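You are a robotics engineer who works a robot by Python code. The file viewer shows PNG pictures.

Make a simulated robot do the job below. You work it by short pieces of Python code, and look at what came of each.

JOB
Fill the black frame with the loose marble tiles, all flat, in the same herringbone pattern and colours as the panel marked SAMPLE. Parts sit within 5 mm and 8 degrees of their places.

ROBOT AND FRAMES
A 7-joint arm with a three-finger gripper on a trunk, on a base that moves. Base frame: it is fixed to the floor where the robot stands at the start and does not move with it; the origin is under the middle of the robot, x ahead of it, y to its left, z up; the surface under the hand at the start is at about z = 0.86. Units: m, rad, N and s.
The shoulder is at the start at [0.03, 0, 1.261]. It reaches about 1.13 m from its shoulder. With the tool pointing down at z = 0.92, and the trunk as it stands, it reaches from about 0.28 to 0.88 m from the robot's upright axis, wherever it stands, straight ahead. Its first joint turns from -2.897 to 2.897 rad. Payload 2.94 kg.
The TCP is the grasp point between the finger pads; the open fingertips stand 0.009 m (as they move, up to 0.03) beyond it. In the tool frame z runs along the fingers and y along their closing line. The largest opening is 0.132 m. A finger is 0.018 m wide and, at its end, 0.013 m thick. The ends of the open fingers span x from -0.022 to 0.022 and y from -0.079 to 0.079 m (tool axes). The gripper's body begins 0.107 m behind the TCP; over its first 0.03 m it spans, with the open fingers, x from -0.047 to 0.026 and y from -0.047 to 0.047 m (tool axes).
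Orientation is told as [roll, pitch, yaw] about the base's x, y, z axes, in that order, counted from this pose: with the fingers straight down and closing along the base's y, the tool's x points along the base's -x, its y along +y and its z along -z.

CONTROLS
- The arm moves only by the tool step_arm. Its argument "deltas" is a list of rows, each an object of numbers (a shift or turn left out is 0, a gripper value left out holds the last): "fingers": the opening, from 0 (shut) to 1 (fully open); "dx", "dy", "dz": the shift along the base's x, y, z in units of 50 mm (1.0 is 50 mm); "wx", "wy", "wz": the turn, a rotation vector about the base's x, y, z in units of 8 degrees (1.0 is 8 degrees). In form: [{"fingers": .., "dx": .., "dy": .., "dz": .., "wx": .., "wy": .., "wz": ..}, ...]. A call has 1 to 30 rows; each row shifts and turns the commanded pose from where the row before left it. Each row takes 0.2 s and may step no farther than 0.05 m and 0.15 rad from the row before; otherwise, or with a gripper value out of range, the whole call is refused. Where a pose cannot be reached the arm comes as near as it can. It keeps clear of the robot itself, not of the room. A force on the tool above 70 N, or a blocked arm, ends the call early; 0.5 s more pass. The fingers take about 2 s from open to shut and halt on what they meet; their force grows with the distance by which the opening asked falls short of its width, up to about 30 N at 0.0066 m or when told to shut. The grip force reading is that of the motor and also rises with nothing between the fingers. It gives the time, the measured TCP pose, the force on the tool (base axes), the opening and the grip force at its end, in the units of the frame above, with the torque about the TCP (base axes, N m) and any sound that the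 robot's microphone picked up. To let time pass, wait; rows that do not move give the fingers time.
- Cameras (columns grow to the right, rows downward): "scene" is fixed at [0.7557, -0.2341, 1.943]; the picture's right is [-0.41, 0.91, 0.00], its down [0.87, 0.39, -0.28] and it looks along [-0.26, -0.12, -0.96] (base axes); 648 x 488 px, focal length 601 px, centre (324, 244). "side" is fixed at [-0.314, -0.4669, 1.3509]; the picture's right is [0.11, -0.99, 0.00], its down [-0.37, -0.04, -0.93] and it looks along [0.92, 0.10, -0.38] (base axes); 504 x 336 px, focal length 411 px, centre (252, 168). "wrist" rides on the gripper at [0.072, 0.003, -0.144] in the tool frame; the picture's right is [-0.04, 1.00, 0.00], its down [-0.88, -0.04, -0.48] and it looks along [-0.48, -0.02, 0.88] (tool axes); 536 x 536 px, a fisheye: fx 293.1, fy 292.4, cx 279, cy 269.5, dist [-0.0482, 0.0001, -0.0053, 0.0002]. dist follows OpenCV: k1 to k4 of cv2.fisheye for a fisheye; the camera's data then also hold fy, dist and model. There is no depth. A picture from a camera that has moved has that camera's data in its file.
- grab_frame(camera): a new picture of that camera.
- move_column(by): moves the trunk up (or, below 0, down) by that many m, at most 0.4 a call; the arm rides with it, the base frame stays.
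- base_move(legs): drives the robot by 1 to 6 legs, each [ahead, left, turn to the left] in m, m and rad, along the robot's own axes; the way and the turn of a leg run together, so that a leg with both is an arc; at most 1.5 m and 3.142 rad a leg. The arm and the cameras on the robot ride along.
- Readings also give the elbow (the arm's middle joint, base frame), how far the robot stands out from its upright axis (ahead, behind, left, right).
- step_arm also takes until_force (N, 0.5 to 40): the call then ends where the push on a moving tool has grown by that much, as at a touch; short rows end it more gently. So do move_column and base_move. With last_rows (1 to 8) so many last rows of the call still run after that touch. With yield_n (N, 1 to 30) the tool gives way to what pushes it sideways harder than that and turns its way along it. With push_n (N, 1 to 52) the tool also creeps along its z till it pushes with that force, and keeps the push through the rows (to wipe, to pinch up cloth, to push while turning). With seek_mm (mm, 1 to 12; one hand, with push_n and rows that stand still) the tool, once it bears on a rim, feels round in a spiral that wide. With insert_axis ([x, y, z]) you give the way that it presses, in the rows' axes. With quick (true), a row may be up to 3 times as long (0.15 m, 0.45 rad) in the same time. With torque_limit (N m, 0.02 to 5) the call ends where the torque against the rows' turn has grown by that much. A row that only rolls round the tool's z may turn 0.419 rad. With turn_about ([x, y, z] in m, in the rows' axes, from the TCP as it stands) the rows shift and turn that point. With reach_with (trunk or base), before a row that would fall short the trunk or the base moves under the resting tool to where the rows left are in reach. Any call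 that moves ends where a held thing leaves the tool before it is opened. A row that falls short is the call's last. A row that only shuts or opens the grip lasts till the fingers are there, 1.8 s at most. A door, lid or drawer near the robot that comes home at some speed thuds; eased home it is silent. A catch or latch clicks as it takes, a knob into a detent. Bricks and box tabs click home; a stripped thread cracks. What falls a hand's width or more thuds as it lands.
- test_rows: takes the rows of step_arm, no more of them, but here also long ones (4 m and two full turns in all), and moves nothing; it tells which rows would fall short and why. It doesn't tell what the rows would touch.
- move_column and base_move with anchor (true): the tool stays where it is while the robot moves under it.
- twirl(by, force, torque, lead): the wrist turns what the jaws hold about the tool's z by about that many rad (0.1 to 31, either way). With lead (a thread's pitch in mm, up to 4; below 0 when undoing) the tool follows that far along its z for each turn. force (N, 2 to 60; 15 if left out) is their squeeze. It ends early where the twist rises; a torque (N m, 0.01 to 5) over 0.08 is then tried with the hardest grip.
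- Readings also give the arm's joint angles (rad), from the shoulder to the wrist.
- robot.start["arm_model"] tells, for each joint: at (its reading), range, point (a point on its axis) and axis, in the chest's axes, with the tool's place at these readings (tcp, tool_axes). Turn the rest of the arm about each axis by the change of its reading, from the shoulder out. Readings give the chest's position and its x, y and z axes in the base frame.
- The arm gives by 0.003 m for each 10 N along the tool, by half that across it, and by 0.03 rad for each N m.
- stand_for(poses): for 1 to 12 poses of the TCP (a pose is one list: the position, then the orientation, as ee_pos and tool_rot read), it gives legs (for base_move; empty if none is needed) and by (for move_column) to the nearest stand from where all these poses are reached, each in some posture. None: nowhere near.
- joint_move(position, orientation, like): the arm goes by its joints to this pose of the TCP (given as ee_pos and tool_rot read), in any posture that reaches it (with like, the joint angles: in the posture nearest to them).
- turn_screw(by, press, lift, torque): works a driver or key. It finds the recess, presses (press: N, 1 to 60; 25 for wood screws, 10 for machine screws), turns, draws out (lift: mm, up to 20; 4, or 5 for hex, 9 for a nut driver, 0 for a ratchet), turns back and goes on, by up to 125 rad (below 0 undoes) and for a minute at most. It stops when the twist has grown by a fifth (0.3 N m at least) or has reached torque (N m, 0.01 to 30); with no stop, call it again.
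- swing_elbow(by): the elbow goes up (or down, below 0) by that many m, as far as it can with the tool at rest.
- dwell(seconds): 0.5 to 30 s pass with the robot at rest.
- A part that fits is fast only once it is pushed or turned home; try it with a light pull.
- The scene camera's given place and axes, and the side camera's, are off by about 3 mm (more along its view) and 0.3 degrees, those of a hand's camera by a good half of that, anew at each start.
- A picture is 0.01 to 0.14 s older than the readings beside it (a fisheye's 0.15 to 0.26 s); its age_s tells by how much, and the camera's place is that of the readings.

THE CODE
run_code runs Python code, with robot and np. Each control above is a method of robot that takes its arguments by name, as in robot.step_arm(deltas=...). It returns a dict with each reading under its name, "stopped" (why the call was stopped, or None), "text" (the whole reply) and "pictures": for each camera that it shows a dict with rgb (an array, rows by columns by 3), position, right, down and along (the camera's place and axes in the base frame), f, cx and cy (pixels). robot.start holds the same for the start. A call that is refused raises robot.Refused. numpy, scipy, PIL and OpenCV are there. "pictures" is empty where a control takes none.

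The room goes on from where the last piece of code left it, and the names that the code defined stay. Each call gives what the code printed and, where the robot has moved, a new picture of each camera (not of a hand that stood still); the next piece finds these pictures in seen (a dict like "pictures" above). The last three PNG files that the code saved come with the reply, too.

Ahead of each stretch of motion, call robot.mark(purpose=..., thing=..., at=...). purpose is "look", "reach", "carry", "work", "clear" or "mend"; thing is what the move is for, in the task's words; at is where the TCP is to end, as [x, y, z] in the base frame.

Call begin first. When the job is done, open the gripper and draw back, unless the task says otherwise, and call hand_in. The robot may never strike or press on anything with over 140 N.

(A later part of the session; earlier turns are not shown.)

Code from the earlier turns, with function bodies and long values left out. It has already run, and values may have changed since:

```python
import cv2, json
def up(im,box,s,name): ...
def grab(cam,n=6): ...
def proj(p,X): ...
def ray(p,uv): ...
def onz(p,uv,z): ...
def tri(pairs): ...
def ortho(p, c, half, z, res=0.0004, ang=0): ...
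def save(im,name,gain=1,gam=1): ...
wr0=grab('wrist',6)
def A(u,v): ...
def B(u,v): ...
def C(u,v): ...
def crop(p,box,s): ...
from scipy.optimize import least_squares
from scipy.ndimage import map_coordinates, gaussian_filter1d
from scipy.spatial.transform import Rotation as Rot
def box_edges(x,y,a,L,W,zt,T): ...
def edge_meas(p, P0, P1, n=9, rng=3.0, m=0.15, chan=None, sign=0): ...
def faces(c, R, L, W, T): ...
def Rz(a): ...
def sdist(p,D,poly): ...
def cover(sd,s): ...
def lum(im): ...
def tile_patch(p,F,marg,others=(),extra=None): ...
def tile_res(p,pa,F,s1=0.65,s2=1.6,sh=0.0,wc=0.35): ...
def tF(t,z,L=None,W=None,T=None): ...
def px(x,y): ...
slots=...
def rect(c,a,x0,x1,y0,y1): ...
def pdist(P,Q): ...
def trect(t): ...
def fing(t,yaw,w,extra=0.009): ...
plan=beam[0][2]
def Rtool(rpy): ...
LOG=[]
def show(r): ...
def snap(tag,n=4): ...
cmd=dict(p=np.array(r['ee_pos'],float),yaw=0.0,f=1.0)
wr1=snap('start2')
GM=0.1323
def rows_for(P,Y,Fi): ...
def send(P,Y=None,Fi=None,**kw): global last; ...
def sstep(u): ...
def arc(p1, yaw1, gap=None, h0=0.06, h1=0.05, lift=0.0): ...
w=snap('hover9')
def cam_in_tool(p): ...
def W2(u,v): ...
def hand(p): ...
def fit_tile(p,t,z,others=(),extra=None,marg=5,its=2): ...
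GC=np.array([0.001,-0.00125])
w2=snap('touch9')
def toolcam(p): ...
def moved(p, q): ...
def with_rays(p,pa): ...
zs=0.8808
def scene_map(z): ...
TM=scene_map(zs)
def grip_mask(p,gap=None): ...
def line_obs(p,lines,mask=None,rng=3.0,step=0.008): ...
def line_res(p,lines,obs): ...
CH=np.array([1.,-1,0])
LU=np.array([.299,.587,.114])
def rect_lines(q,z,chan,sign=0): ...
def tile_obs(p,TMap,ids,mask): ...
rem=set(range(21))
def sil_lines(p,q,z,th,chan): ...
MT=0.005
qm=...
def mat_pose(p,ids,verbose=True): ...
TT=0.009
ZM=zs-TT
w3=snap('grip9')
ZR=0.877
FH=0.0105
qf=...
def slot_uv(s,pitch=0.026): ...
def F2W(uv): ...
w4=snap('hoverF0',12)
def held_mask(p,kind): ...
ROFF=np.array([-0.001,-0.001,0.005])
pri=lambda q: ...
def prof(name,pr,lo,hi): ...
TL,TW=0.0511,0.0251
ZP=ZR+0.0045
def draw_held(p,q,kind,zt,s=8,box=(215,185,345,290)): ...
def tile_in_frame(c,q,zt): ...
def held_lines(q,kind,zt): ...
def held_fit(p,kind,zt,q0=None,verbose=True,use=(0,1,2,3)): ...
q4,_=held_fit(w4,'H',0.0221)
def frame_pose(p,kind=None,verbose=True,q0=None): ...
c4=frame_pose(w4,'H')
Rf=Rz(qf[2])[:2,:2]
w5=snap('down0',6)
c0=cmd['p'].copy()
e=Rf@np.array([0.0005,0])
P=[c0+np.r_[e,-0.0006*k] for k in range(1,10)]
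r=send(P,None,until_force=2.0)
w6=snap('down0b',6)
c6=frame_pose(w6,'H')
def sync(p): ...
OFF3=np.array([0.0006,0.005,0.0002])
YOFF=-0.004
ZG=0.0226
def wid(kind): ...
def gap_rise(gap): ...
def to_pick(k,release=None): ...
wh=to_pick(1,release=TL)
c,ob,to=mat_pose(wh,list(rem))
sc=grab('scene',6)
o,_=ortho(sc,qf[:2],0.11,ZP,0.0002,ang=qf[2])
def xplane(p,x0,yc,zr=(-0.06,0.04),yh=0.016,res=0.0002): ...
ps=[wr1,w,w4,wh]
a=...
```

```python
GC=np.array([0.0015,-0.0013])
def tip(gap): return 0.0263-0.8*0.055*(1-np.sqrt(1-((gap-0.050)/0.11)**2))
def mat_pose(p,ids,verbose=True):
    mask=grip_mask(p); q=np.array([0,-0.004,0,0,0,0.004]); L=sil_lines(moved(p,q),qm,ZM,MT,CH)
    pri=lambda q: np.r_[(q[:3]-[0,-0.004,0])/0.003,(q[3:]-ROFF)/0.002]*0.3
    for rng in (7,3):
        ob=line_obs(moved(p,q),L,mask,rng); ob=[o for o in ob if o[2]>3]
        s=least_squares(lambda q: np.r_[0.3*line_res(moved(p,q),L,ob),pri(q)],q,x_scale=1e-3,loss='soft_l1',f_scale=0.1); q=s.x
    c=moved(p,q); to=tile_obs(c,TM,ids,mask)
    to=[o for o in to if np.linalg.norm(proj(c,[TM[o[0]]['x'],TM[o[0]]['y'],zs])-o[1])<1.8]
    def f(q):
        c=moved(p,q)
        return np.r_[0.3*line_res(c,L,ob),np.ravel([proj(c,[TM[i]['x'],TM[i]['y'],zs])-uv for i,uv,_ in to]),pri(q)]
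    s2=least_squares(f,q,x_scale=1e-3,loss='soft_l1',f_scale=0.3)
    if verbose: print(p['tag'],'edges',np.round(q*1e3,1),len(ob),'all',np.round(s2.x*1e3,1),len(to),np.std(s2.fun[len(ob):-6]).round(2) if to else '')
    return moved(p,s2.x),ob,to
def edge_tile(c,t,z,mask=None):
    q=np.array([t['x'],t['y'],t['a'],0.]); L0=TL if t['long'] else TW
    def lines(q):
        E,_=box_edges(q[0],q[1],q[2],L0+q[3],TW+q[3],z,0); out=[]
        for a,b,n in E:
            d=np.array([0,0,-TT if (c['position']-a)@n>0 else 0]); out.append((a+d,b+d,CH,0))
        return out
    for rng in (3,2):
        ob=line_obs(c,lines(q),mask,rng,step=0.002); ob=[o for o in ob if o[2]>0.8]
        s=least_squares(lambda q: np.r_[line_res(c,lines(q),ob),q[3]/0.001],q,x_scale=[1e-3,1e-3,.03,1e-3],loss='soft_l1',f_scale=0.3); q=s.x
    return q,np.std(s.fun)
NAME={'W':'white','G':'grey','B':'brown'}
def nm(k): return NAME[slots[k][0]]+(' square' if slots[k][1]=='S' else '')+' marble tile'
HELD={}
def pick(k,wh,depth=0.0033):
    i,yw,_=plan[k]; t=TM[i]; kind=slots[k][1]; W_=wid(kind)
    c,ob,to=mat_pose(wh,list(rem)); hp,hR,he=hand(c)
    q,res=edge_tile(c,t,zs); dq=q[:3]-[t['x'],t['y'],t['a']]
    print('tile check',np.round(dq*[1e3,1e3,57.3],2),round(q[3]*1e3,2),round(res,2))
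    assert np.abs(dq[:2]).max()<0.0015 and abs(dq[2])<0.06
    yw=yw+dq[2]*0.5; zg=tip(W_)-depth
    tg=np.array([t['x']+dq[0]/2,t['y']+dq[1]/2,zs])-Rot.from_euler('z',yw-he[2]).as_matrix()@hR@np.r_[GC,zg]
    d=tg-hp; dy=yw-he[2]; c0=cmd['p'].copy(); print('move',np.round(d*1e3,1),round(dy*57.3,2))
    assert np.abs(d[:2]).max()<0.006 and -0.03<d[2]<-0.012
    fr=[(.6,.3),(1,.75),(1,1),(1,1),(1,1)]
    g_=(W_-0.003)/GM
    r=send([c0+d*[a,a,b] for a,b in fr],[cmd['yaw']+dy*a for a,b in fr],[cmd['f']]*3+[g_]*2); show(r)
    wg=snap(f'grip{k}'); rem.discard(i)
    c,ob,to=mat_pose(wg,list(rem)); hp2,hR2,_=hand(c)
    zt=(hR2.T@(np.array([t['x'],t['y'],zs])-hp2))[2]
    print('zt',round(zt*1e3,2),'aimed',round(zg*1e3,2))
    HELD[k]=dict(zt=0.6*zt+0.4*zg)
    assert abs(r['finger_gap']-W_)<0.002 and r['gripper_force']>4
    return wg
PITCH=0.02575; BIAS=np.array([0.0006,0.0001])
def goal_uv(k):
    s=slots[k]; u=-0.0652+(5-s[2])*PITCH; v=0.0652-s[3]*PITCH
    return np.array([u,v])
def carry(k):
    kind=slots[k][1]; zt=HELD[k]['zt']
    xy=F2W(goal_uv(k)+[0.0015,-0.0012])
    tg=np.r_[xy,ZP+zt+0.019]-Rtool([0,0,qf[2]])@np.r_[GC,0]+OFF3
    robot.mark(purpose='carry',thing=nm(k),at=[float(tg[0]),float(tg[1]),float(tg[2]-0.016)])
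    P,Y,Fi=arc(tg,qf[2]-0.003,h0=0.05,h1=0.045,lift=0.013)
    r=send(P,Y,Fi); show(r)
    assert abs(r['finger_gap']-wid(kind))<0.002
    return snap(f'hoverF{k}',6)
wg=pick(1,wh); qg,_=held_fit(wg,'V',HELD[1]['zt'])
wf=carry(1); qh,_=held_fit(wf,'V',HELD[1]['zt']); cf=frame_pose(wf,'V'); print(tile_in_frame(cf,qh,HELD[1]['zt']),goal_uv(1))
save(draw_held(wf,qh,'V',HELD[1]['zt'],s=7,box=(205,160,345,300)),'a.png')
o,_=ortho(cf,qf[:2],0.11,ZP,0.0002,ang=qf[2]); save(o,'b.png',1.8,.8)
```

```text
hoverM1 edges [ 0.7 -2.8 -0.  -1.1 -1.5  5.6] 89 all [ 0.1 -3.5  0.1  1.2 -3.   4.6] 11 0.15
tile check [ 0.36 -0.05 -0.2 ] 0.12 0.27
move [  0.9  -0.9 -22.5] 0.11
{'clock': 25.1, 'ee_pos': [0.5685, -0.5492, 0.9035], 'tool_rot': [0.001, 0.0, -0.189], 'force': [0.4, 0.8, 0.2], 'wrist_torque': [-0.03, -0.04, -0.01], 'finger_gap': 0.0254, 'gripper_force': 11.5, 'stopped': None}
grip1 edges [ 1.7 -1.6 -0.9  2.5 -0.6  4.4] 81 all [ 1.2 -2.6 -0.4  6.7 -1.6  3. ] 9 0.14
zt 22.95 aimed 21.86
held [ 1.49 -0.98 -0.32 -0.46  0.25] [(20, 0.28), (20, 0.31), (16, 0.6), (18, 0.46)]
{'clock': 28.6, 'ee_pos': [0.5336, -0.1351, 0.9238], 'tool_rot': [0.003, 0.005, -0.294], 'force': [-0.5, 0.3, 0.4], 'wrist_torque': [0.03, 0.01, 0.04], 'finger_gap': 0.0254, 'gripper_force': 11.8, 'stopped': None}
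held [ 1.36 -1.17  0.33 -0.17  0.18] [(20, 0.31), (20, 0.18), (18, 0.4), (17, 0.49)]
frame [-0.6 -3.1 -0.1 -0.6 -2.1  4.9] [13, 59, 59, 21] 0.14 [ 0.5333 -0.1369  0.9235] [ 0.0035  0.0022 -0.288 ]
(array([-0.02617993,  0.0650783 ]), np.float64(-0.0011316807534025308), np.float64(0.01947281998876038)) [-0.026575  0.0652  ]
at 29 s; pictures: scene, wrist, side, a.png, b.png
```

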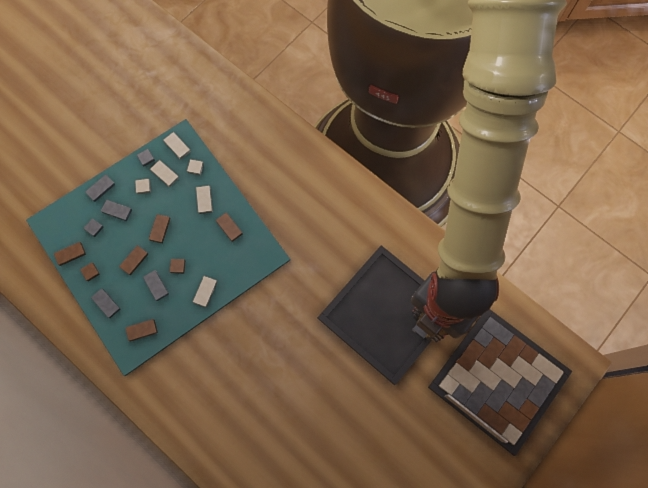

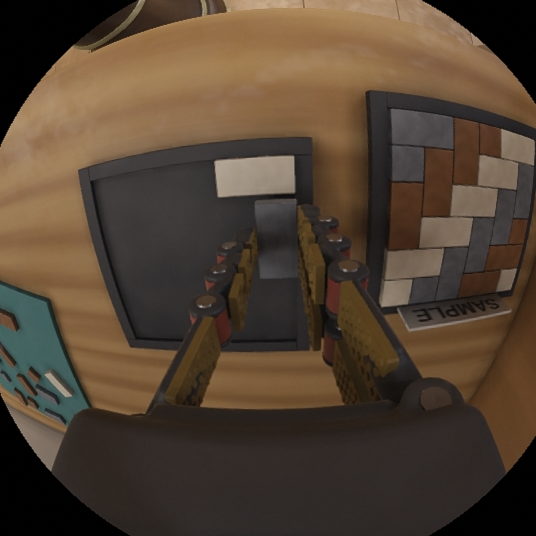

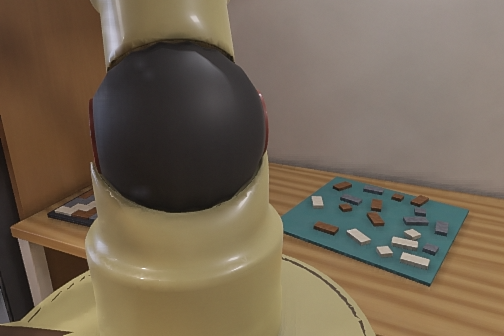

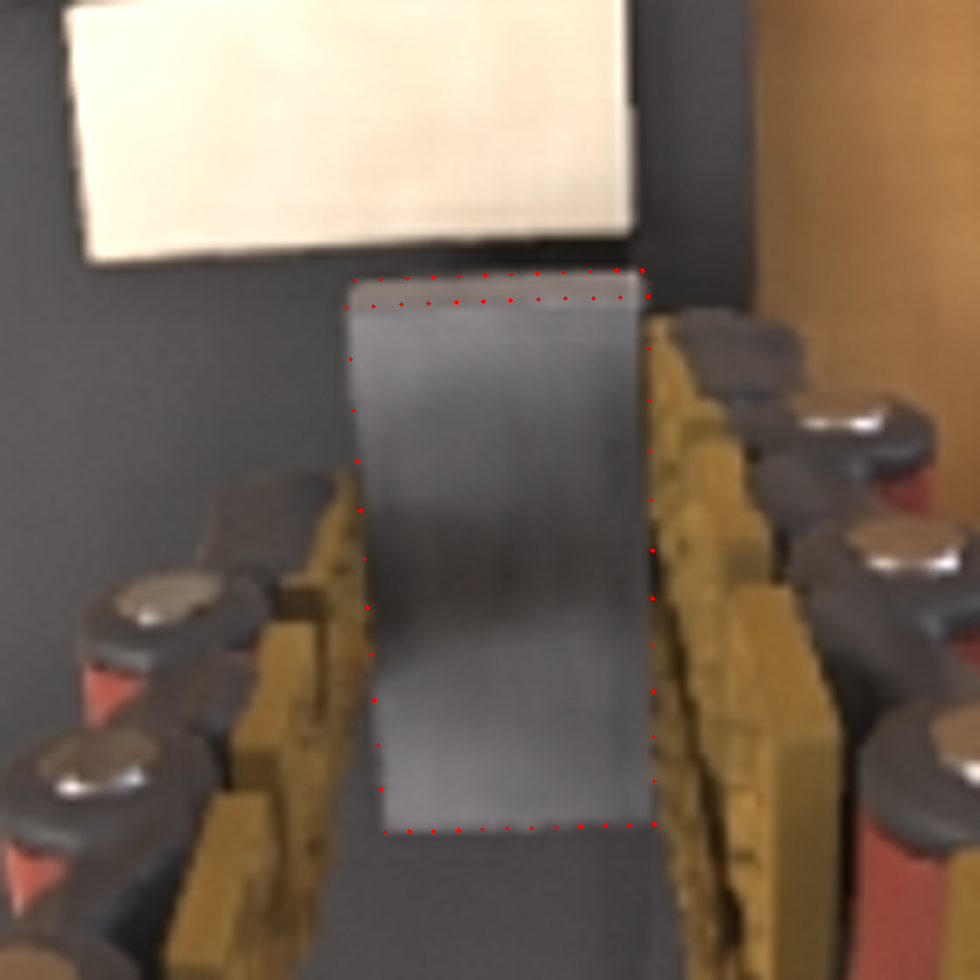

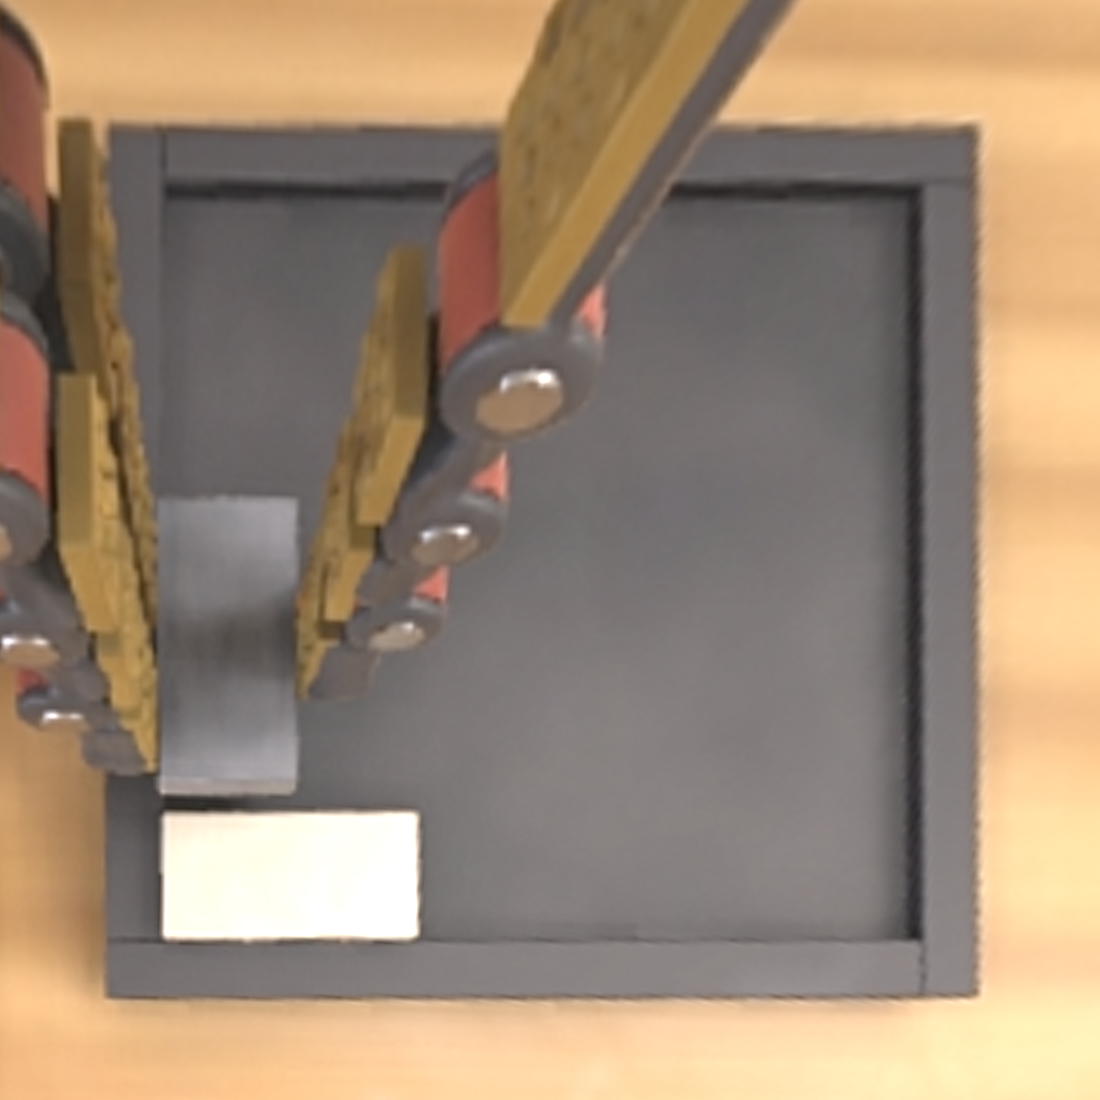

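```python
def FW(u,v,z): return np.r_[F2W(np.array([u,v])),z]
def edge_at(c,axis,pos,lo,hi,z,half=0.003,sign=0,chan=LU,sig=0.0004,show_=False):
    # place of an edge along a frame axis (0: u, 1: v), averaged over lo..hi
    s=np.arange(-half-0.0015,half+0.0015,0.0001)+pos; t=np.linspace(lo,hi,60)
    S,T_=np.meshgrid(s,t); UV=np.stack([S,T_] if axis==0 else [T_,S],-1)
    X=np.concatenate([UV@Rf.T+qf[:2],np.full(S.shape+(1,),z)],-1); uv=proj(c,X).astype(np.float32)
    pr=(cv2.remap(c['rgb'].astype(np.float32),uv[...,0],uv[...,1],cv2.INTER_CUBIC)@chan).mean(0)
    d=gaussian_filter1d(pr,sig/0.0001*0.5,order=1)*10; gm=np.abs(d) if sign==0 else d*sign
    j=15+np.argmax(gm[15:-15])
    if show_: print(' '.join(f'{a*1e3:.1f}:{b:.0f}' for a,b in zip(s[::3],pr[::3])))
    return round(s[j]*1e3,2),round(float(d[j]),1)
for n_,c in (('w4',c4),('w6',c6),('wf',cf),('sc',sc)):
    print(n_,'cam',np.round(Rf.T@(c['position'][:2]-qf[:2])*1e3),round((c['position'][2]-ZR)*1e3))
    print('  near inner',edge_at(c,0,-0.078,-0.02,0.005,ZR,half=.0015,sign=-1),edge_at(c,0,-0.078,0.005,0.022,ZR,half=.0015,sign=-1),'near outer top',edge_at(c,0,-0.0895,-0.03,0.07,ZR,half=.001,sign=1),'near outer low',edge_at(c,0,-0.0895,-0.03,0.07,ZR-FH,sign=-1))
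    print('  far inner',edge_at(c,0,0.078,0.025,0.07,ZR,sign=1),'far outer',edge_at(c,0,0.0895,0.025,0.07,ZR,sign=1),'right inner',edge_at(c,1,-0.078,-0.07,-0.02,ZR,sign=-1),'right outer',edge_at(c,1,-0.0895,-0.07,-0.02,ZR,sign=-1))
    if n_!='w4': print('  tile far',edge_at(c,0,-0.0525,0.03,0.072,ZP,sign=-1),'tile near',edge_at(c,0,-0.0777,0.03,0.072,ZP,sign=1,half=.001),'left',edge_at(c,1,0.0775,-0.074,-0.056,ZP,sign=-1),'right',edge_at(c,1,0.0265,-0.074,-0.056,ZP,sign=1))
edge_at(c6,0,-0.078,0.03,0.07,ZP,show_=True); edge_at(cf,0,-0.078,0.03,0.07,ZP,show_=True);edge_at(cf,0,-0.078,-0.02,0.02,ZR,show_=True);edge_at(c6,0,-0.078,-0.02,0.02,ZR,show_=True)
```

```text
w4 cam [-135.   55.] 191
  near inner (np.float64(-78.6), -7.5) (np.float64(-78.5), -9.1) near outer top (np.float64(-89.6), 13.6) near outer low (np.float64(-89.5), -44.2)
  far inner (np.float64(77.8), 9.0) far outer (np.float64(89.5), 21.8) right inner (np.float64(-78.1), -21.0) right outer (np.float64(-89.5), -32.1)
w6 cam [-135.   56.] 170
  near inner (np.float64(-78.5), -7.7) (np.float64(-78.4), -11.6) near outer top (np.float64(-89.6), 14.0) near outer low (np.float64(-89.5), -44.0)
  far inner (np.float64(77.8), 9.4) far outer (np.float64(89.1), 19.1) right inner (np.float64(-78.1), -20.4) right outer (np.float64(-89.5), -32.0)
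  tile far (np.float64(-51.8), -64.6) tile near (np.float64(-77.1), 43.5) left (np.float64(77.3), -47.2) right (np.float64(26.8), 31.3)
wf cam [-96.  68.] 191
  near inner (np.float64(-78.1), -15.2) (np.float64(-78.2), -15.6) near outer top (np.float64(-88.6), 8.3) near outer low (np.float64(-89.5), -40.3)
  far inner (np.float64(77.5), 11.6) far outer (np.float64(89.2), 22.5) right inner (np.float64(-78.0), -23.7) right outer (np.float64(-89.5), -31.3)
  tile far (np.float64(-52.6), -80.6) tile near (np.float64(-77.6), 91.4) left (np.float64(77.4), -94.2) right (np.float64(26.5), 93.5)
sc cam [216.  37.] 1066
  near inner (np.float64(-78.5), -11.8) (np.float64(-78.5), -12.7) near outer top (np.float64(-90.5), -13.6) near outer low (np.float64(-92.4), -23.5)
  far inner (np.float64(78.5), 2.5) far outer (np.float64(91.0), 16.6) right inner (np.float64(-78.6), -6.4) right outer (np.float64(-89.8), -19.1)
  tile far (np.float64(-52.6), -43.2) tile near (np.float64(-78.3), 47.4) left (np.float64(77.9), -52.8) right (np.float64(26.2), 51.7)
-82.5:34 -82.2:33 -81.9:33 -81.6:32 -81.3:31 -81.0:30 -80.7:29 -80.4:29 -80.1:32 -79.8:41 -79.5:53 -79.2:65 -78.9:73 -78.6:77 -78.3:77 -78.0:76 -77.7:79 -77.4:88 -77.1:102 -76.8:115 -76.5:123 -76.2:125 -75.9:124 -75.6:122 -75.3:121 -75.0:121 -74.7:121 -74.4:121 -74.1:121 -73.8:120
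-82.5:56 -82.2:55 -81.9:55 -81.6:55 -81.3:54 -81.0:53 -80.7:53 -80.4:53 -80.1:53 -79.8:53 -79.5:52 -79.2:49 -78.9:46 -78.6:46 -78.3:54 -78.0:72 -77.7:98 -77.4:127 -77.1:150 -76.8:163 -76.5:166 -76.2:164 -75.9:162 -75.6:161 -75.3:161 -75.0:160 -74.7:160 -74.4:160 -74.1:160 -73.8:160
-82.5:63 -82.2:63 -81.9:63 -81.6:63 -81.3:63 -81.0:63 -80.7:63 -80.4:63 -80.1:63 -79.8:63 -79.5:63 -79.2:63 -78.9:63 -78.6:61 -78.3:57 -78.0:53 -77.7:49 -77.4:48 -77.1:50 -76.8:51 -76.5:53 -76.2:53 -75.9:54 -75.6:54 -75.3:54 -75.0:54 -74.7:54 -74.4:55 -74.1:55 -73.8:56
-82.5:57 -82.2:57 -81.9:57 -81.6:57 -81.3:57 -81.0:57 -80.7:56 -80.4:56 -80.1:56 -79.8:56 -79.5:57 -79.2:57 -78.9:55 -78.6:53 -78.3:50 -78.0:48 -77.7:47 -77.4:48 -77.1:49 -76.8:50 -76.5:50 -76.2:50 -75.9:50 -75.6:50 -75.3:50 -75.0:50 -74.7:50 -74.4:50 -74.1:50 -73.8:50
at 29 s; pictures: none, as the robot has not moved
```

```python
pics=[(w,set(range(21))),(w2,set(range(21))),(w3,set(range(21))-{9}),(wh,set(range(21))-{9}),(wg,set(range(21))-{9,11}),(wr0,set(range(21))),(wr1,set(range(21)))]
DATA=[]
for p,ids in pics[:5]:
    c,ob,to=mat_pose(p,list(ids),False); DATA.append((p,c,ob,to))
def cam_q(p,c):
    return np.r_[hand(c)[0]-hand(p)[0],Rot.from_matrix(hand(c)[1]@hand(p)[1].T).as_rotvec()]
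TM0=[dict(t) for t in TM]; qm0=qm.copy()
def adj(ob,k,sh): return [(o[0],(o[1]-[279,269.5])*(1+k)+[279,269.5]+sh,o[2]) for o in ob]
def BA(DATA):
    n=len(DATA)
    def unpack(x): return x[:6*n].reshape(n,6),x[6*n:6*n+42].reshape(21,2),x[6*n+42:]
    def f(x):
        Q,dT,gl=unpack(x); r=[dT.ravel()/0.0003*0.2]
        q_=qm0+np.r_[gl[0],gl[1],gl[2],gl[3],gl[3]]; r.append(gl[:4]/[0.0005,0.0005,0.002,0.0007]*0.2); r.append(gl[4:7]/[0.005,0.5,0.5]*0.2)
        for (p,c0_,ob,to),q in zip(DATA,Q):
            c=moved(p,q); r.append(0.3*line_res(c,sil_lines(c0_,q_,ZM,MT,CH),adj(ob,gl[4],gl[5:7])))
            r.append(np.ravel([proj(c,[TM0[i]['x']+dT[i,0],TM0[i]['y']+dT[i,1],zs])-uv for i,uv,_ in to]))
            r.append((q[:3]-gl[7:10])/0.0012*0.2); r.append((q[3:]-gl[10:13])/0.0025*0.2)
        return np.concatenate(r)
    x0=np.r_[np.ravel([cam_q(p,c) for p,c,_,_ in DATA]),np.zeros(42+7),0,-0.004,0,0,0,0.004]
    s=least_squares(f,x0,x_scale=np.r_[np.full(6*n+42+5,1e-3),0.3,0.3,np.full(6,1e-3)],loss='soft_l1',f_scale=0.25)
    return unpack(s.x),s
(Q,dT,gl),s=BA(DATA)
print(np.round(Q*1e3,1)); print(np.round(dT*1e3,2).tolist()); print(np.round(gl*1e3,2),np.std(s.fun))
for (p,_,_,_),q in zip(DATA,Q): print(p['tag'],hand(moved(p,q))[0].round(4),hand(moved(p,q))[2].round(4),p['ee'],p['rpy'],p['cmd'].round(4))
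```

```text
[[-0.5 -4.  -1.9  0.2  3.8  3.2]
 [-0.8 -4.4  0.4 -0.1  2.1  5.7]
 [ 0.6 -5.8 -0.9  0.   0.1  6.1]
 [ 0.1 -3.3 -0.1 -0.1 -0.2  4.8]
 [ 1.1 -2.5 -0.6  5.4  1.1  3.5]]
[[0.0, -0.0], [-0.0, -0.0], [-0.0, 0.0], [0.18, -0.03], [-0.0, 0.0], [-0.0, -0.0], [0.0, 0.0], [0.26, 0.05], [-0.03, 0.15], [-0.05, -0.36], [0.01, 0.07], [-0.24, -0.1], [-0.04, 0.01], [-0.06, 0.13], [0.14, 0.21], [0.13, -0.17], [0.02, 0.04], [-0.06, -0.02], [-0.11, 0.01], [0.0, -0.0], [-0.1, -0.0]]
[-2.0000e-02 -1.6000e-01 -1.5000e-01  2.6000e-01  7.7000e-01  3.2265e+02
  6.0192e+02  9.0000e-02 -3.9500e+00 -6.1000e-01  6.8000e-01  1.3100e+00
  4.6900e+00] 0.04983917341960905
hover9 [ 0.5649 -0.4943  0.9448] [-0.0057  0.0043 -1.4132] [ 0.5644 -0.4899  0.9462] [-0.002  0.003 -1.416] [ 0.5664 -0.4898  0.945 ]
touch9 [ 0.5686 -0.4914  0.8981] [ 0.      0.005  -1.4217] [ 0.5705 -0.4863  0.8988] [ 1.000e-03  4.000e-03 -1.424e+00] [ 0.5704 -0.486   0.8947]
grip9 [ 0.5683 -0.4917  0.9031] [ 1.0000e-03  3.0000e-04 -1.4213e+00] [ 0.5694 -0.4862  0.9029] [ 0.     0.002 -1.425] [ 0.5705 -0.4863  0.9038]
hoverM1 [ 0.5675 -0.5519  0.9249] [ 0.0043  0.0007 -0.1888] [ 0.5688 -0.549   0.926 ] [ 0.006  0.003 -0.191] [ 0.5683 -0.5477  0.9256]
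grip1 [ 0.5687 -0.5503  0.9035] [ 0.0046  0.0017 -0.1886] [ 0.5685 -0.5492  0.9035] [ 0.001  0.    -0.189] [ 0.5692 -0.5487  0.9031]
at 29 s; pictures: none, as the robot has not moved
```

```python
cA=moved(wh,Q[3]); cB=moved(wg,Q[4])
oA,_=ortho(cA,(0.55,-0.62),0.17,zs,0.00034); oB,_=ortho(cB,(0.55,-0.62),0.17,zs,0.00034)
save(np.stack([lum(oA),lum(oB),lum(oB)],-1),'a.png',1.5)
for p in LOG: print(p['tag'],'cmd',np.round(p['cmd']*1e3,1),'ee-cmd',np.round((p['ee']-p['cmd'])*1e3,1),'cam-cmd',np.round((hand(p)[0]-p['cmd'])*1e3,1),'rp',np.round(p['rpy'][:2]*1e3),np.round(hand(p)[2][:2]*1e3,1),'yaw',round((p['rpy'][2]-p['cyaw'])*1e3,1),round((hand(p)[2][2]-p['cyaw'])*1e3,1))
save(np.hstack([crop(wh,(200,110,350,300),5),crop(wg,(200,110,350,300),5)]),'b.png',1.6)
```

```text
start2 cmd [ 193.1 -808.8 1106.6] ee-cmd [0. 0. 0.] cam-cmd [-1.3  1.2  1.6] rp [0. 2.] [0.6 2. ] yaw -1.0 -0.6
hover9 cmd [ 566.4 -489.8  945. ] ee-cmd [-2.  -0.1  1.2] cam-cmd [-0.9 -0.6  1.7] rp [-2.  3.] [-1.9  3.5] yaw 3.1 2.7
touch9 cmd [ 570.4 -486.   894.7] ee-cmd [ 0.1 -0.3  4.1] cam-cmd [-1.1 -1.   2.9] rp [1. 4.] [2.1 4.8] yaw 1.5 -1.9
grip9 cmd [ 570.5 -486.3  903.8] ee-cmd [-1.1  0.1 -0.9] cam-cmd [-2.7  0.4  0.2] rp [0. 2.] [1.1 0.3] yaw 0.5 -2.0
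hoverF0 cmd [ 494.1 -135.9  925. ] ee-cmd [-1.2  0.3  0.8] cam-cmd [-1.2  1.2 -1.3] rp [ 0. -1.] [0.6 1.5] yaw -5.3 -3.2
hoverF0 cmd [ 494.1 -135.9  925. ] ee-cmd [-1.2  0.3  0.8] cam-cmd [-1.2  1.2 -1.3] rp [ 0. -1.] [0.6 1.5] yaw -5.3 -3.2
down0 cmd [ 494.3 -134.   902. ] ee-cmd [ 0.  -0.6  4.2] cam-cmd [-1.   1.   2.8] rp [1. 1.] [-0.6  0.8] yaw 0.3 -1.8
down0b cmd [ 494.8 -134.1  900.6] ee-cmd [-0.7  0.3  2.6] cam-cmd [-0.1  1.8  3.2] rp [1. 2.] [0.5 1. ] yaw 1.3 0.6
hoverM1 cmd [ 568.3 -547.7  925.6] ee-cmd [ 0.5 -1.3  0.4] cam-cmd [-1.  -0.8 -0.6] rp [6. 3.] [4.3 1. ] yaw -1.7 -4.3
grip1 cmd [ 569.2 -548.7  903.1] ee-cmd [-0.7 -0.5  0.4] cam-cmd [-1.7  0.8  1. ] rp [1. 0.] [-0.5 -0.4] yaw -1.7 -4.8
hoverF1 cmd [ 534.8 -133.   923.2] ee-cmd [-1.2 -2.1  0.6] cam-cmd [-0.9 -0.8  0.4] rp [3. 5.] [3.5 4.4] yaw 1.7 2.8
at 29 s; pictures: a.png, b.png
```

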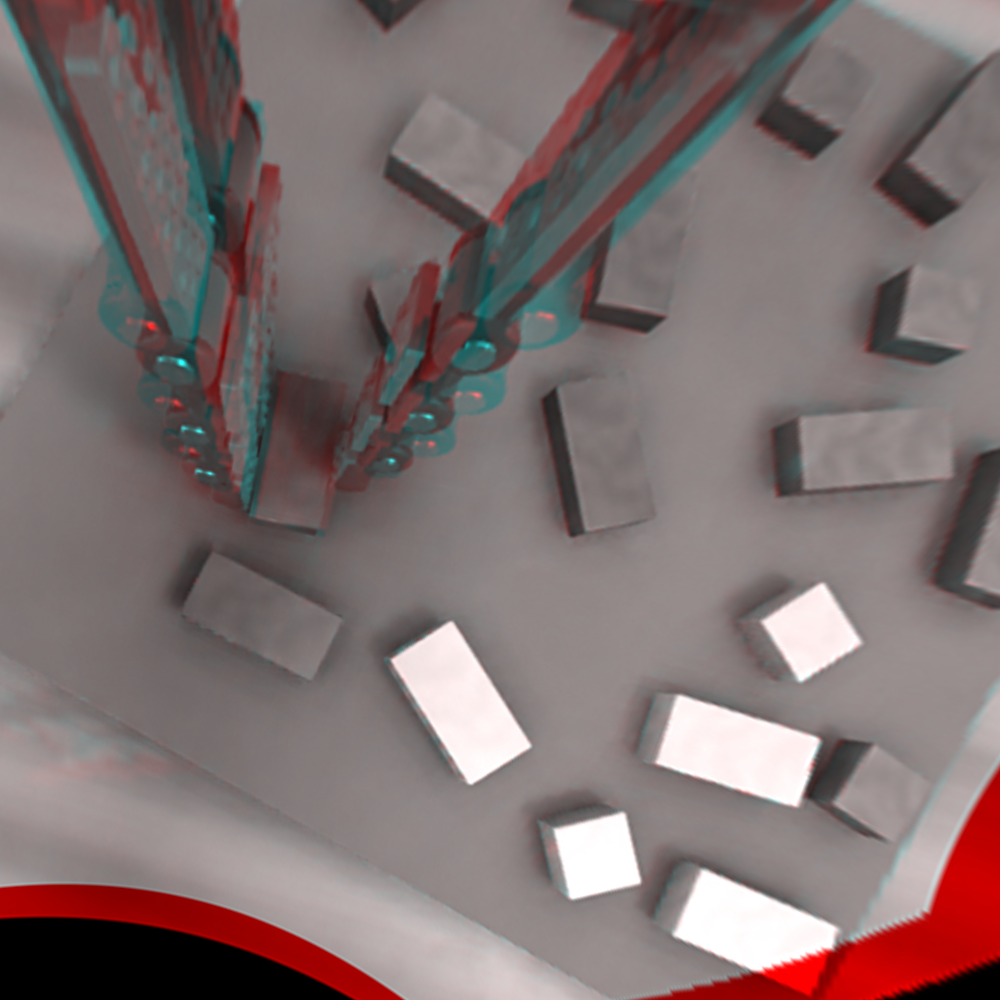

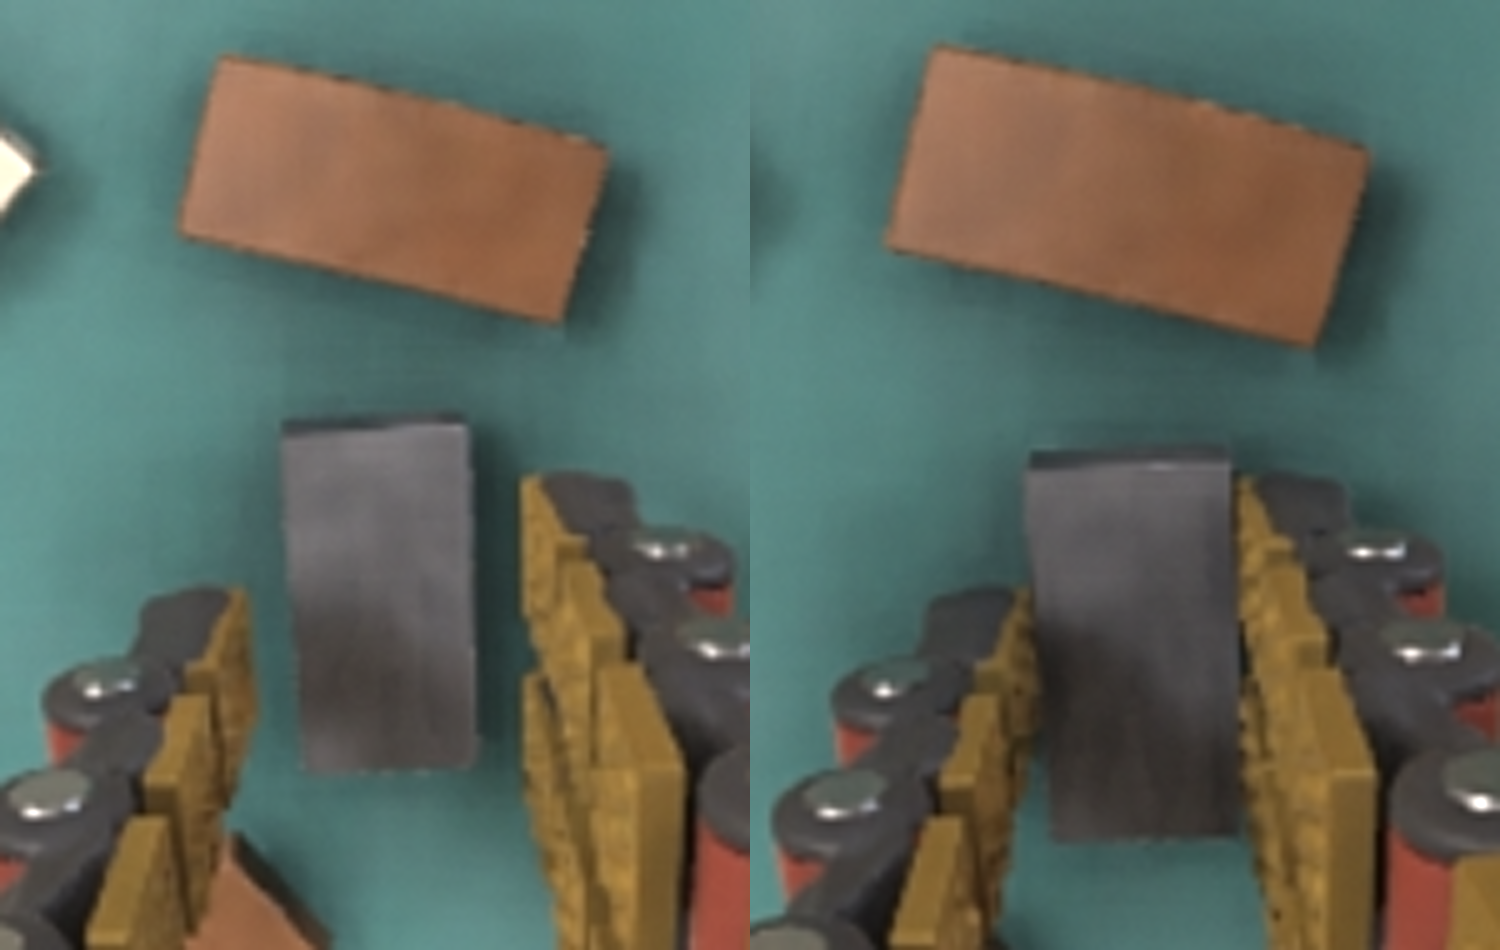

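```python
qf[3:]=0.1799; INN=0.0785
ROFF=np.array([0.0,0.0,0.0047])
cf=frame_pose(wf,'V')
g_=robot.grab_frame(camera='wrist'); print(g_['pictures']['wrist']['age_s'],g_['pictures']['wrist']['position'],wf['position'])
r=robot.dwell(seconds=0.5); show(r); last=r
wf2=snap('hoverF1b',6); cf2=frame_pose(wf2,'V'); print(wf2['position'])
for p,kind in ((w4,'H'),(w5,'H'),(w6,'H')):
    c=frame_pose(p,kind); print(tile_in_frame(c,q4,0.0221))
print('tile0',edge_at(cf2,0,-0.0525,0.03,0.072,ZP,sign=-1),edge_at(cf2,0,-0.0777,0.03,0.072,ZP,sign=1,half=.001),edge_at(cf2,1,0.0775,-0.074,-0.056,ZP,sign=-1),edge_at(cf2,1,0.0265,-0.074,-0.056,ZP,sign=1))
```

```text
frame [-1.  -2.7  1.   0.2 -1.7  4.7] [13, 59, 59, 21] 0.14 [ 0.5329 -0.1365  0.9245] [ 0.0042  0.0028 -0.2882]
0.195 [ 0.4663 -0.1108  1.0679] [ 0.4663 -0.1108  1.0679]
{'clock': 29.1, 'ee_pos': [0.5336, -0.1349, 0.9238], 'tool_rot': [0.001, 0.005, -0.294], 'force': [-0.2, 1.0, 0.4], 'wrist_torque': [-0.04, 0.0, -0.05], 'finger_gap': 0.0254, 'gripper_force': 11.8, 'stopped': None}
frame [-1.  -4.4  1.1  0.  -2.3  4.7] [14, 59, 59, 21] 0.16 [ 0.5328 -0.138   0.9246] [ 0.0033  0.002  -0.2881]
[ 0.4663 -0.1105  1.0678]
frame [-0.7 -4.8  1.2 -0.3 -1.8  4.6] [18, 59, 41, 35] 0.15 [ 0.4922 -0.1395  0.9249] [ 0.0009 -0.0003 -0.2963]
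(array([-0.06535998,  0.05047023]), np.float64(-0.003494497506025984), np.float64(0.021296235881465675))
frame [-0.8 -4.8  1.5  0.  -4.3  4.9] [21, 59, 42, 34] 0.16 [ 0.4924 -0.1378  0.9062] [ 0.0007 -0.0033 -0.2912]
(array([-0.06553718,  0.05221753]), np.float64(0.0016311004728804535), np.float64(0.0025866389000548384))
frame [-1.8 -5.5  0.8 -0.1 -3.   4.6] [20, 59, 42, 34] 0.15 [ 0.4928 -0.1378  0.9046] [ 0.0013 -0.0019 -0.2891]
(array([-0.06518287,  0.05231013]), np.float64(0.003656928555368144), np.float64(0.001010907872564748))
tile0 (np.float64(-52.8), -78.5) (np.float64(-78.0), 87.9) (np.float64(77.8), -110.8) (np.float64(26.7), 87.8)
at 29 s; pictures: scene, wrist, side
```

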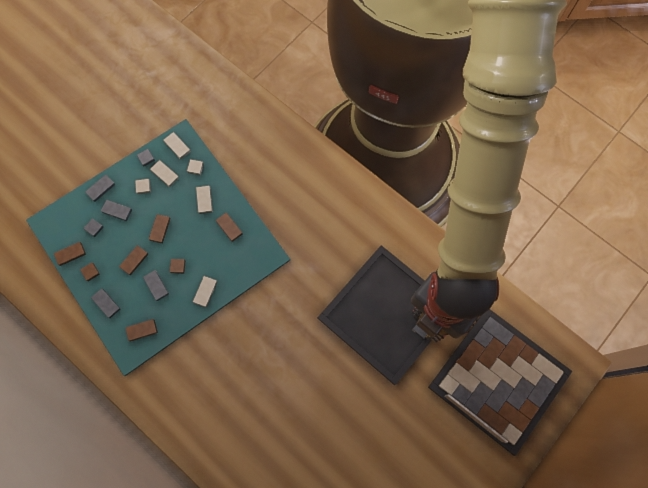

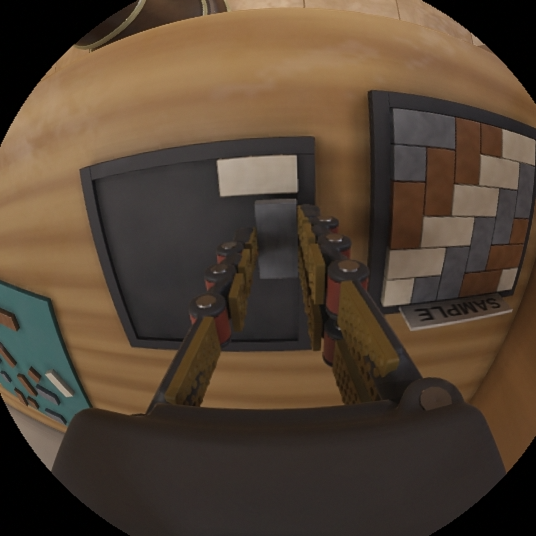

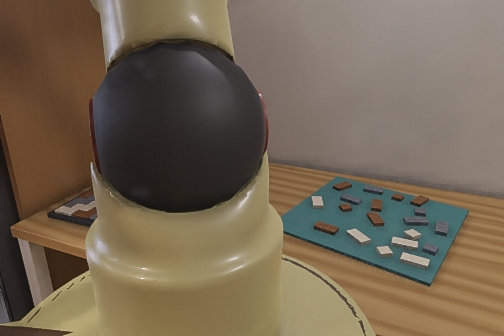

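```python
for i in range(21): TM[i]['x']=TM0[i]['x']+dT[i,0]; TM[i]['y']=TM0[i]['y']+dT[i,1]
qm=qm0+np.r_[gl[0],gl[1],gl[2],gl[3],gl[3]]; CHK,CHS=gl[4],gl[5:7].copy()
_lo=line_obs
def line_obs(p,lines,mask=None,rng=3.0,step=0.008):
    ob=_lo(p,lines,mask,rng,step)
    if p.get('model')=='fisheye' and lines[0][2] is CH: ob=adj(ob,CHK,CHS)
    return ob
HELD[1]['zt']=0.02275
PITCH=0.0258
def goal_uv(k):
    s=slots[k]; u=-0.0654+(5-s[2])*PITCH; v=0.0653-s[3]*PITCH
    if s[2]-(0.5 if s[1]=='V' else 0)==0: u+=0.0004
    if s[3]+(0.5 if s[1]=='H' else 0)==5: v-=0.0004
    return np.array([u,v])
def held_now(k,p,q=None):
    kind=slots[k][1]; zt=HELD[k]['zt']
    if q is None:
        q,_=held_fit(p,kind,zt); HELD[k]['qraw']=q.copy()
        q[1]=0.5*q[1]+0.5*-0.0013; q[2]*=0.3
    c=frame_pose(p,kind); uv,da,h=tile_in_frame(c,q,zt)
    tiph=hand(c)[0][2]-tip(wid(kind))-ZP
    print('tile at',np.round(uv*1e3,2),'goal',np.round(goal_uv(k)*1e3,2),'turn',round(da*57.3,2),'height',round(h*1e3,2),'tip over tiles',round(tiph*1e3,2))
    return c,q,uv,da,h
def lower(k,uv,da,h,hend,off=(0.0013,-0.0013),goal=None,uf=4.0):
    goal=goal_uv(k) if goal is None else goal
    c0=cmd['p'].copy(); d=Rf@(goal-uv); o=Rf@np.array(off)
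    hs=[h-0.004,min(h-0.006,0.0105),max(0.007,hend+0.002),hend+0.001,hend+0.0003,hend]; fo=[1,1,1,0.6,0.15,0]; fd=[0.7,1,1,1,1,1]
    P=[c0+np.r_[(d+o*a)*b,hh-h] for hh,a,b in zip(hs,fo,fd)]; P+=[P[-1]]*2
    r=send(P,[cmd['yaw']-da]*len(P),until_force=uf); show(r)
    p=snap(f'down{k}',6)
    if r['stopped']: sync(p)
    return p
c,q,uv,da,h=held_now(1,wf2)
wd=lower(1,uv,da,h,0.0)
c,_,uv,da,h=held_now(1,wd,q)
save(crop(wd,(190,130,360,300),6),'a.png',2.0,0.85)
```

```text
held [ 1.25 -1.2   0.46 -0.07  0.18] [(20, 0.33), (20, 0.2), (18, 0.39), (16, 0.36)]
frame [-1.  -4.4  1.1  0.  -2.3  4.7] [14, 59, 59, 21] 0.16 [ 0.5328 -0.138   0.9246] [ 0.0033  0.002  -0.2881]
tile at [-26.15  63.78] goal [-26.7  65.3] turn 0.12 height 20.33 tip over tiles 17.92
{'clock': 31.0, 'ee_pos': [0.5332, -0.1326, 0.9032], 'tool_rot': [0.0, 0.003, -0.299], 'force': [0.1, -0.8, -0.1], 'wrist_torque': [-0.01, 0.02, 0.04], 'finger_gap': 0.0254, 'gripper_force': 11.5, 'stopped': None}
frame [-0.7 -5.   0.6  0.2 -2.6 12.1] [12, 59, 59, 22] 0.15 [ 0.5337 -0.1367  0.9045] [ 0.0028  0.0012 -0.2897]
tile at [-25.67  65.31] goal [-26.7  65.3] turn 0.03 height 0.29 tip over tiles -2.12
at 31 s; pictures: scene, wrist, side, a.png
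```

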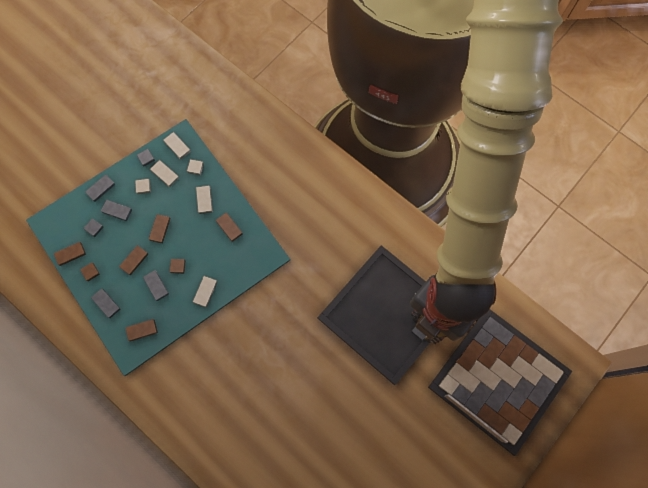

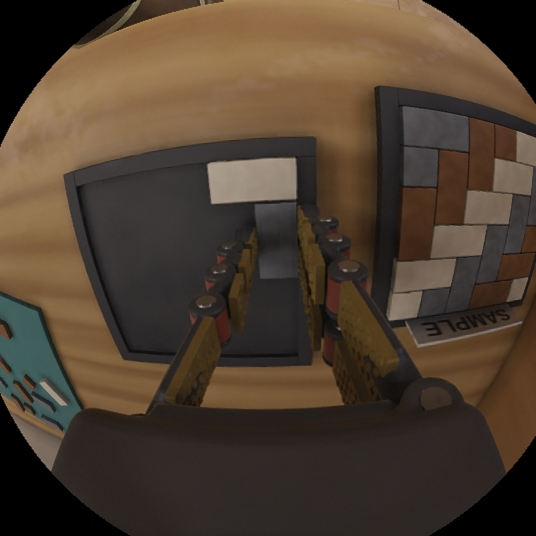

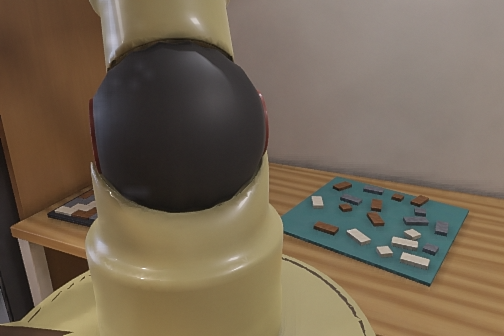

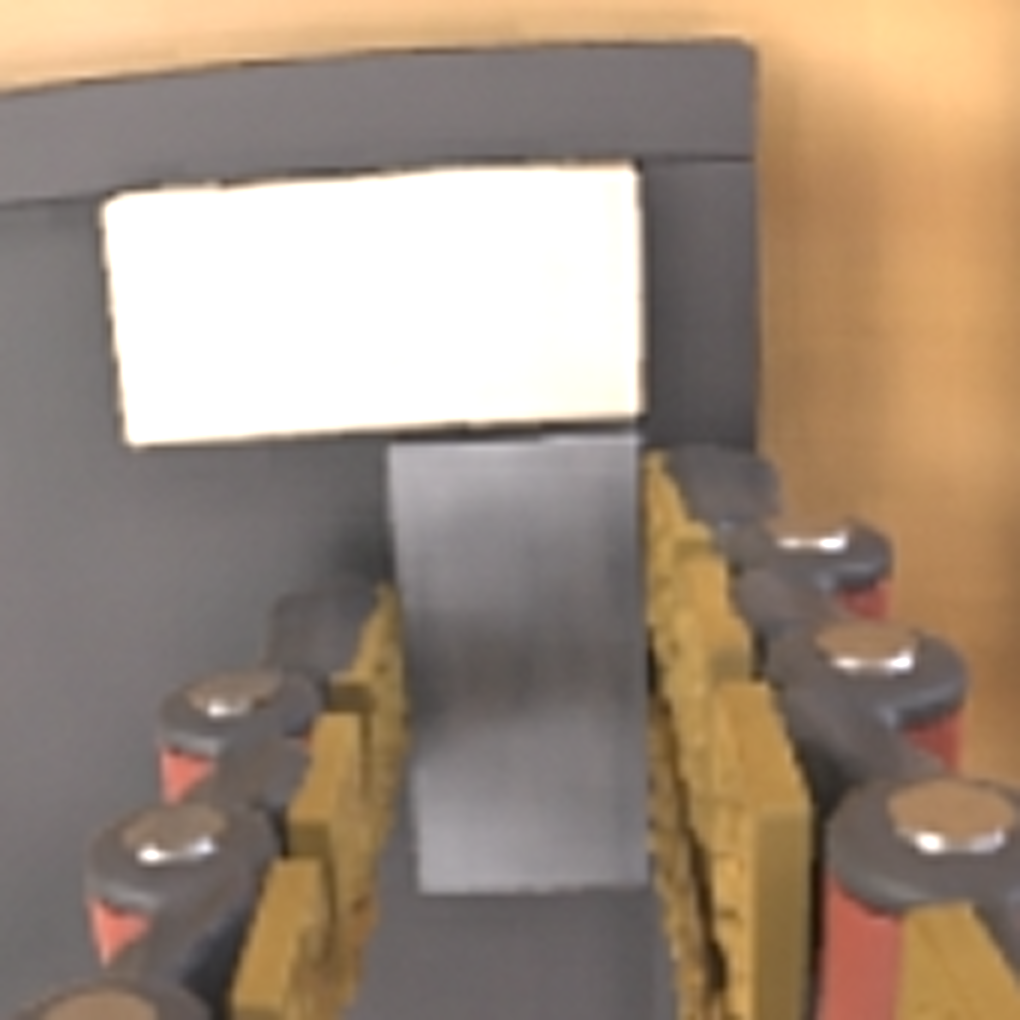

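```python
def nudge(k,uv,da,dz=0.0,goal=None,uf=4.0):
    goal=goal_uv(k) if goal is None else goal
    c0=cmd['p'].copy(); d=np.r_[Rf@(goal-uv),dz]
    P=[c0+d]*3
    r=send(P,[cmd['yaw']-da]*3,until_force=uf); show(r)
    p=snap(f'nudge{k}',6)
    if r['stopped']: sync(p)
    return p
wd=nudge(1,uv,0.0)
c,_,uv,da,h=held_now(1,wd,q)
save(crop(wd,(190,130,360,300),6),'a.png',2.0,0.85)
```

```text
{'clock': 31.8, 'ee_pos': [0.5323, -0.1321, 0.9033], 'tool_rot': [0.001, 0.003, -0.299], 'force': [1.0, -0.9, 0.3], 'wrist_torque': [-0.04, -0.02, 0.02], 'finger_gap': 0.0254, 'gripper_force': 11.6, 'stopped': None}
frame [-1.2 -4.2 -0.5  0.2 -2.5  4.1] [12, 59, 59, 20] 0.14 [ 0.5323 -0.1364  0.9047] [ 0.0028  0.001  -0.2966]
tile at [-27.17  65.16] goal [-26.7  65.3] turn -0.36 height 0.45 tip over tiles -1.96
at 32 s; pictures: scene, wrist, side, a.png
```

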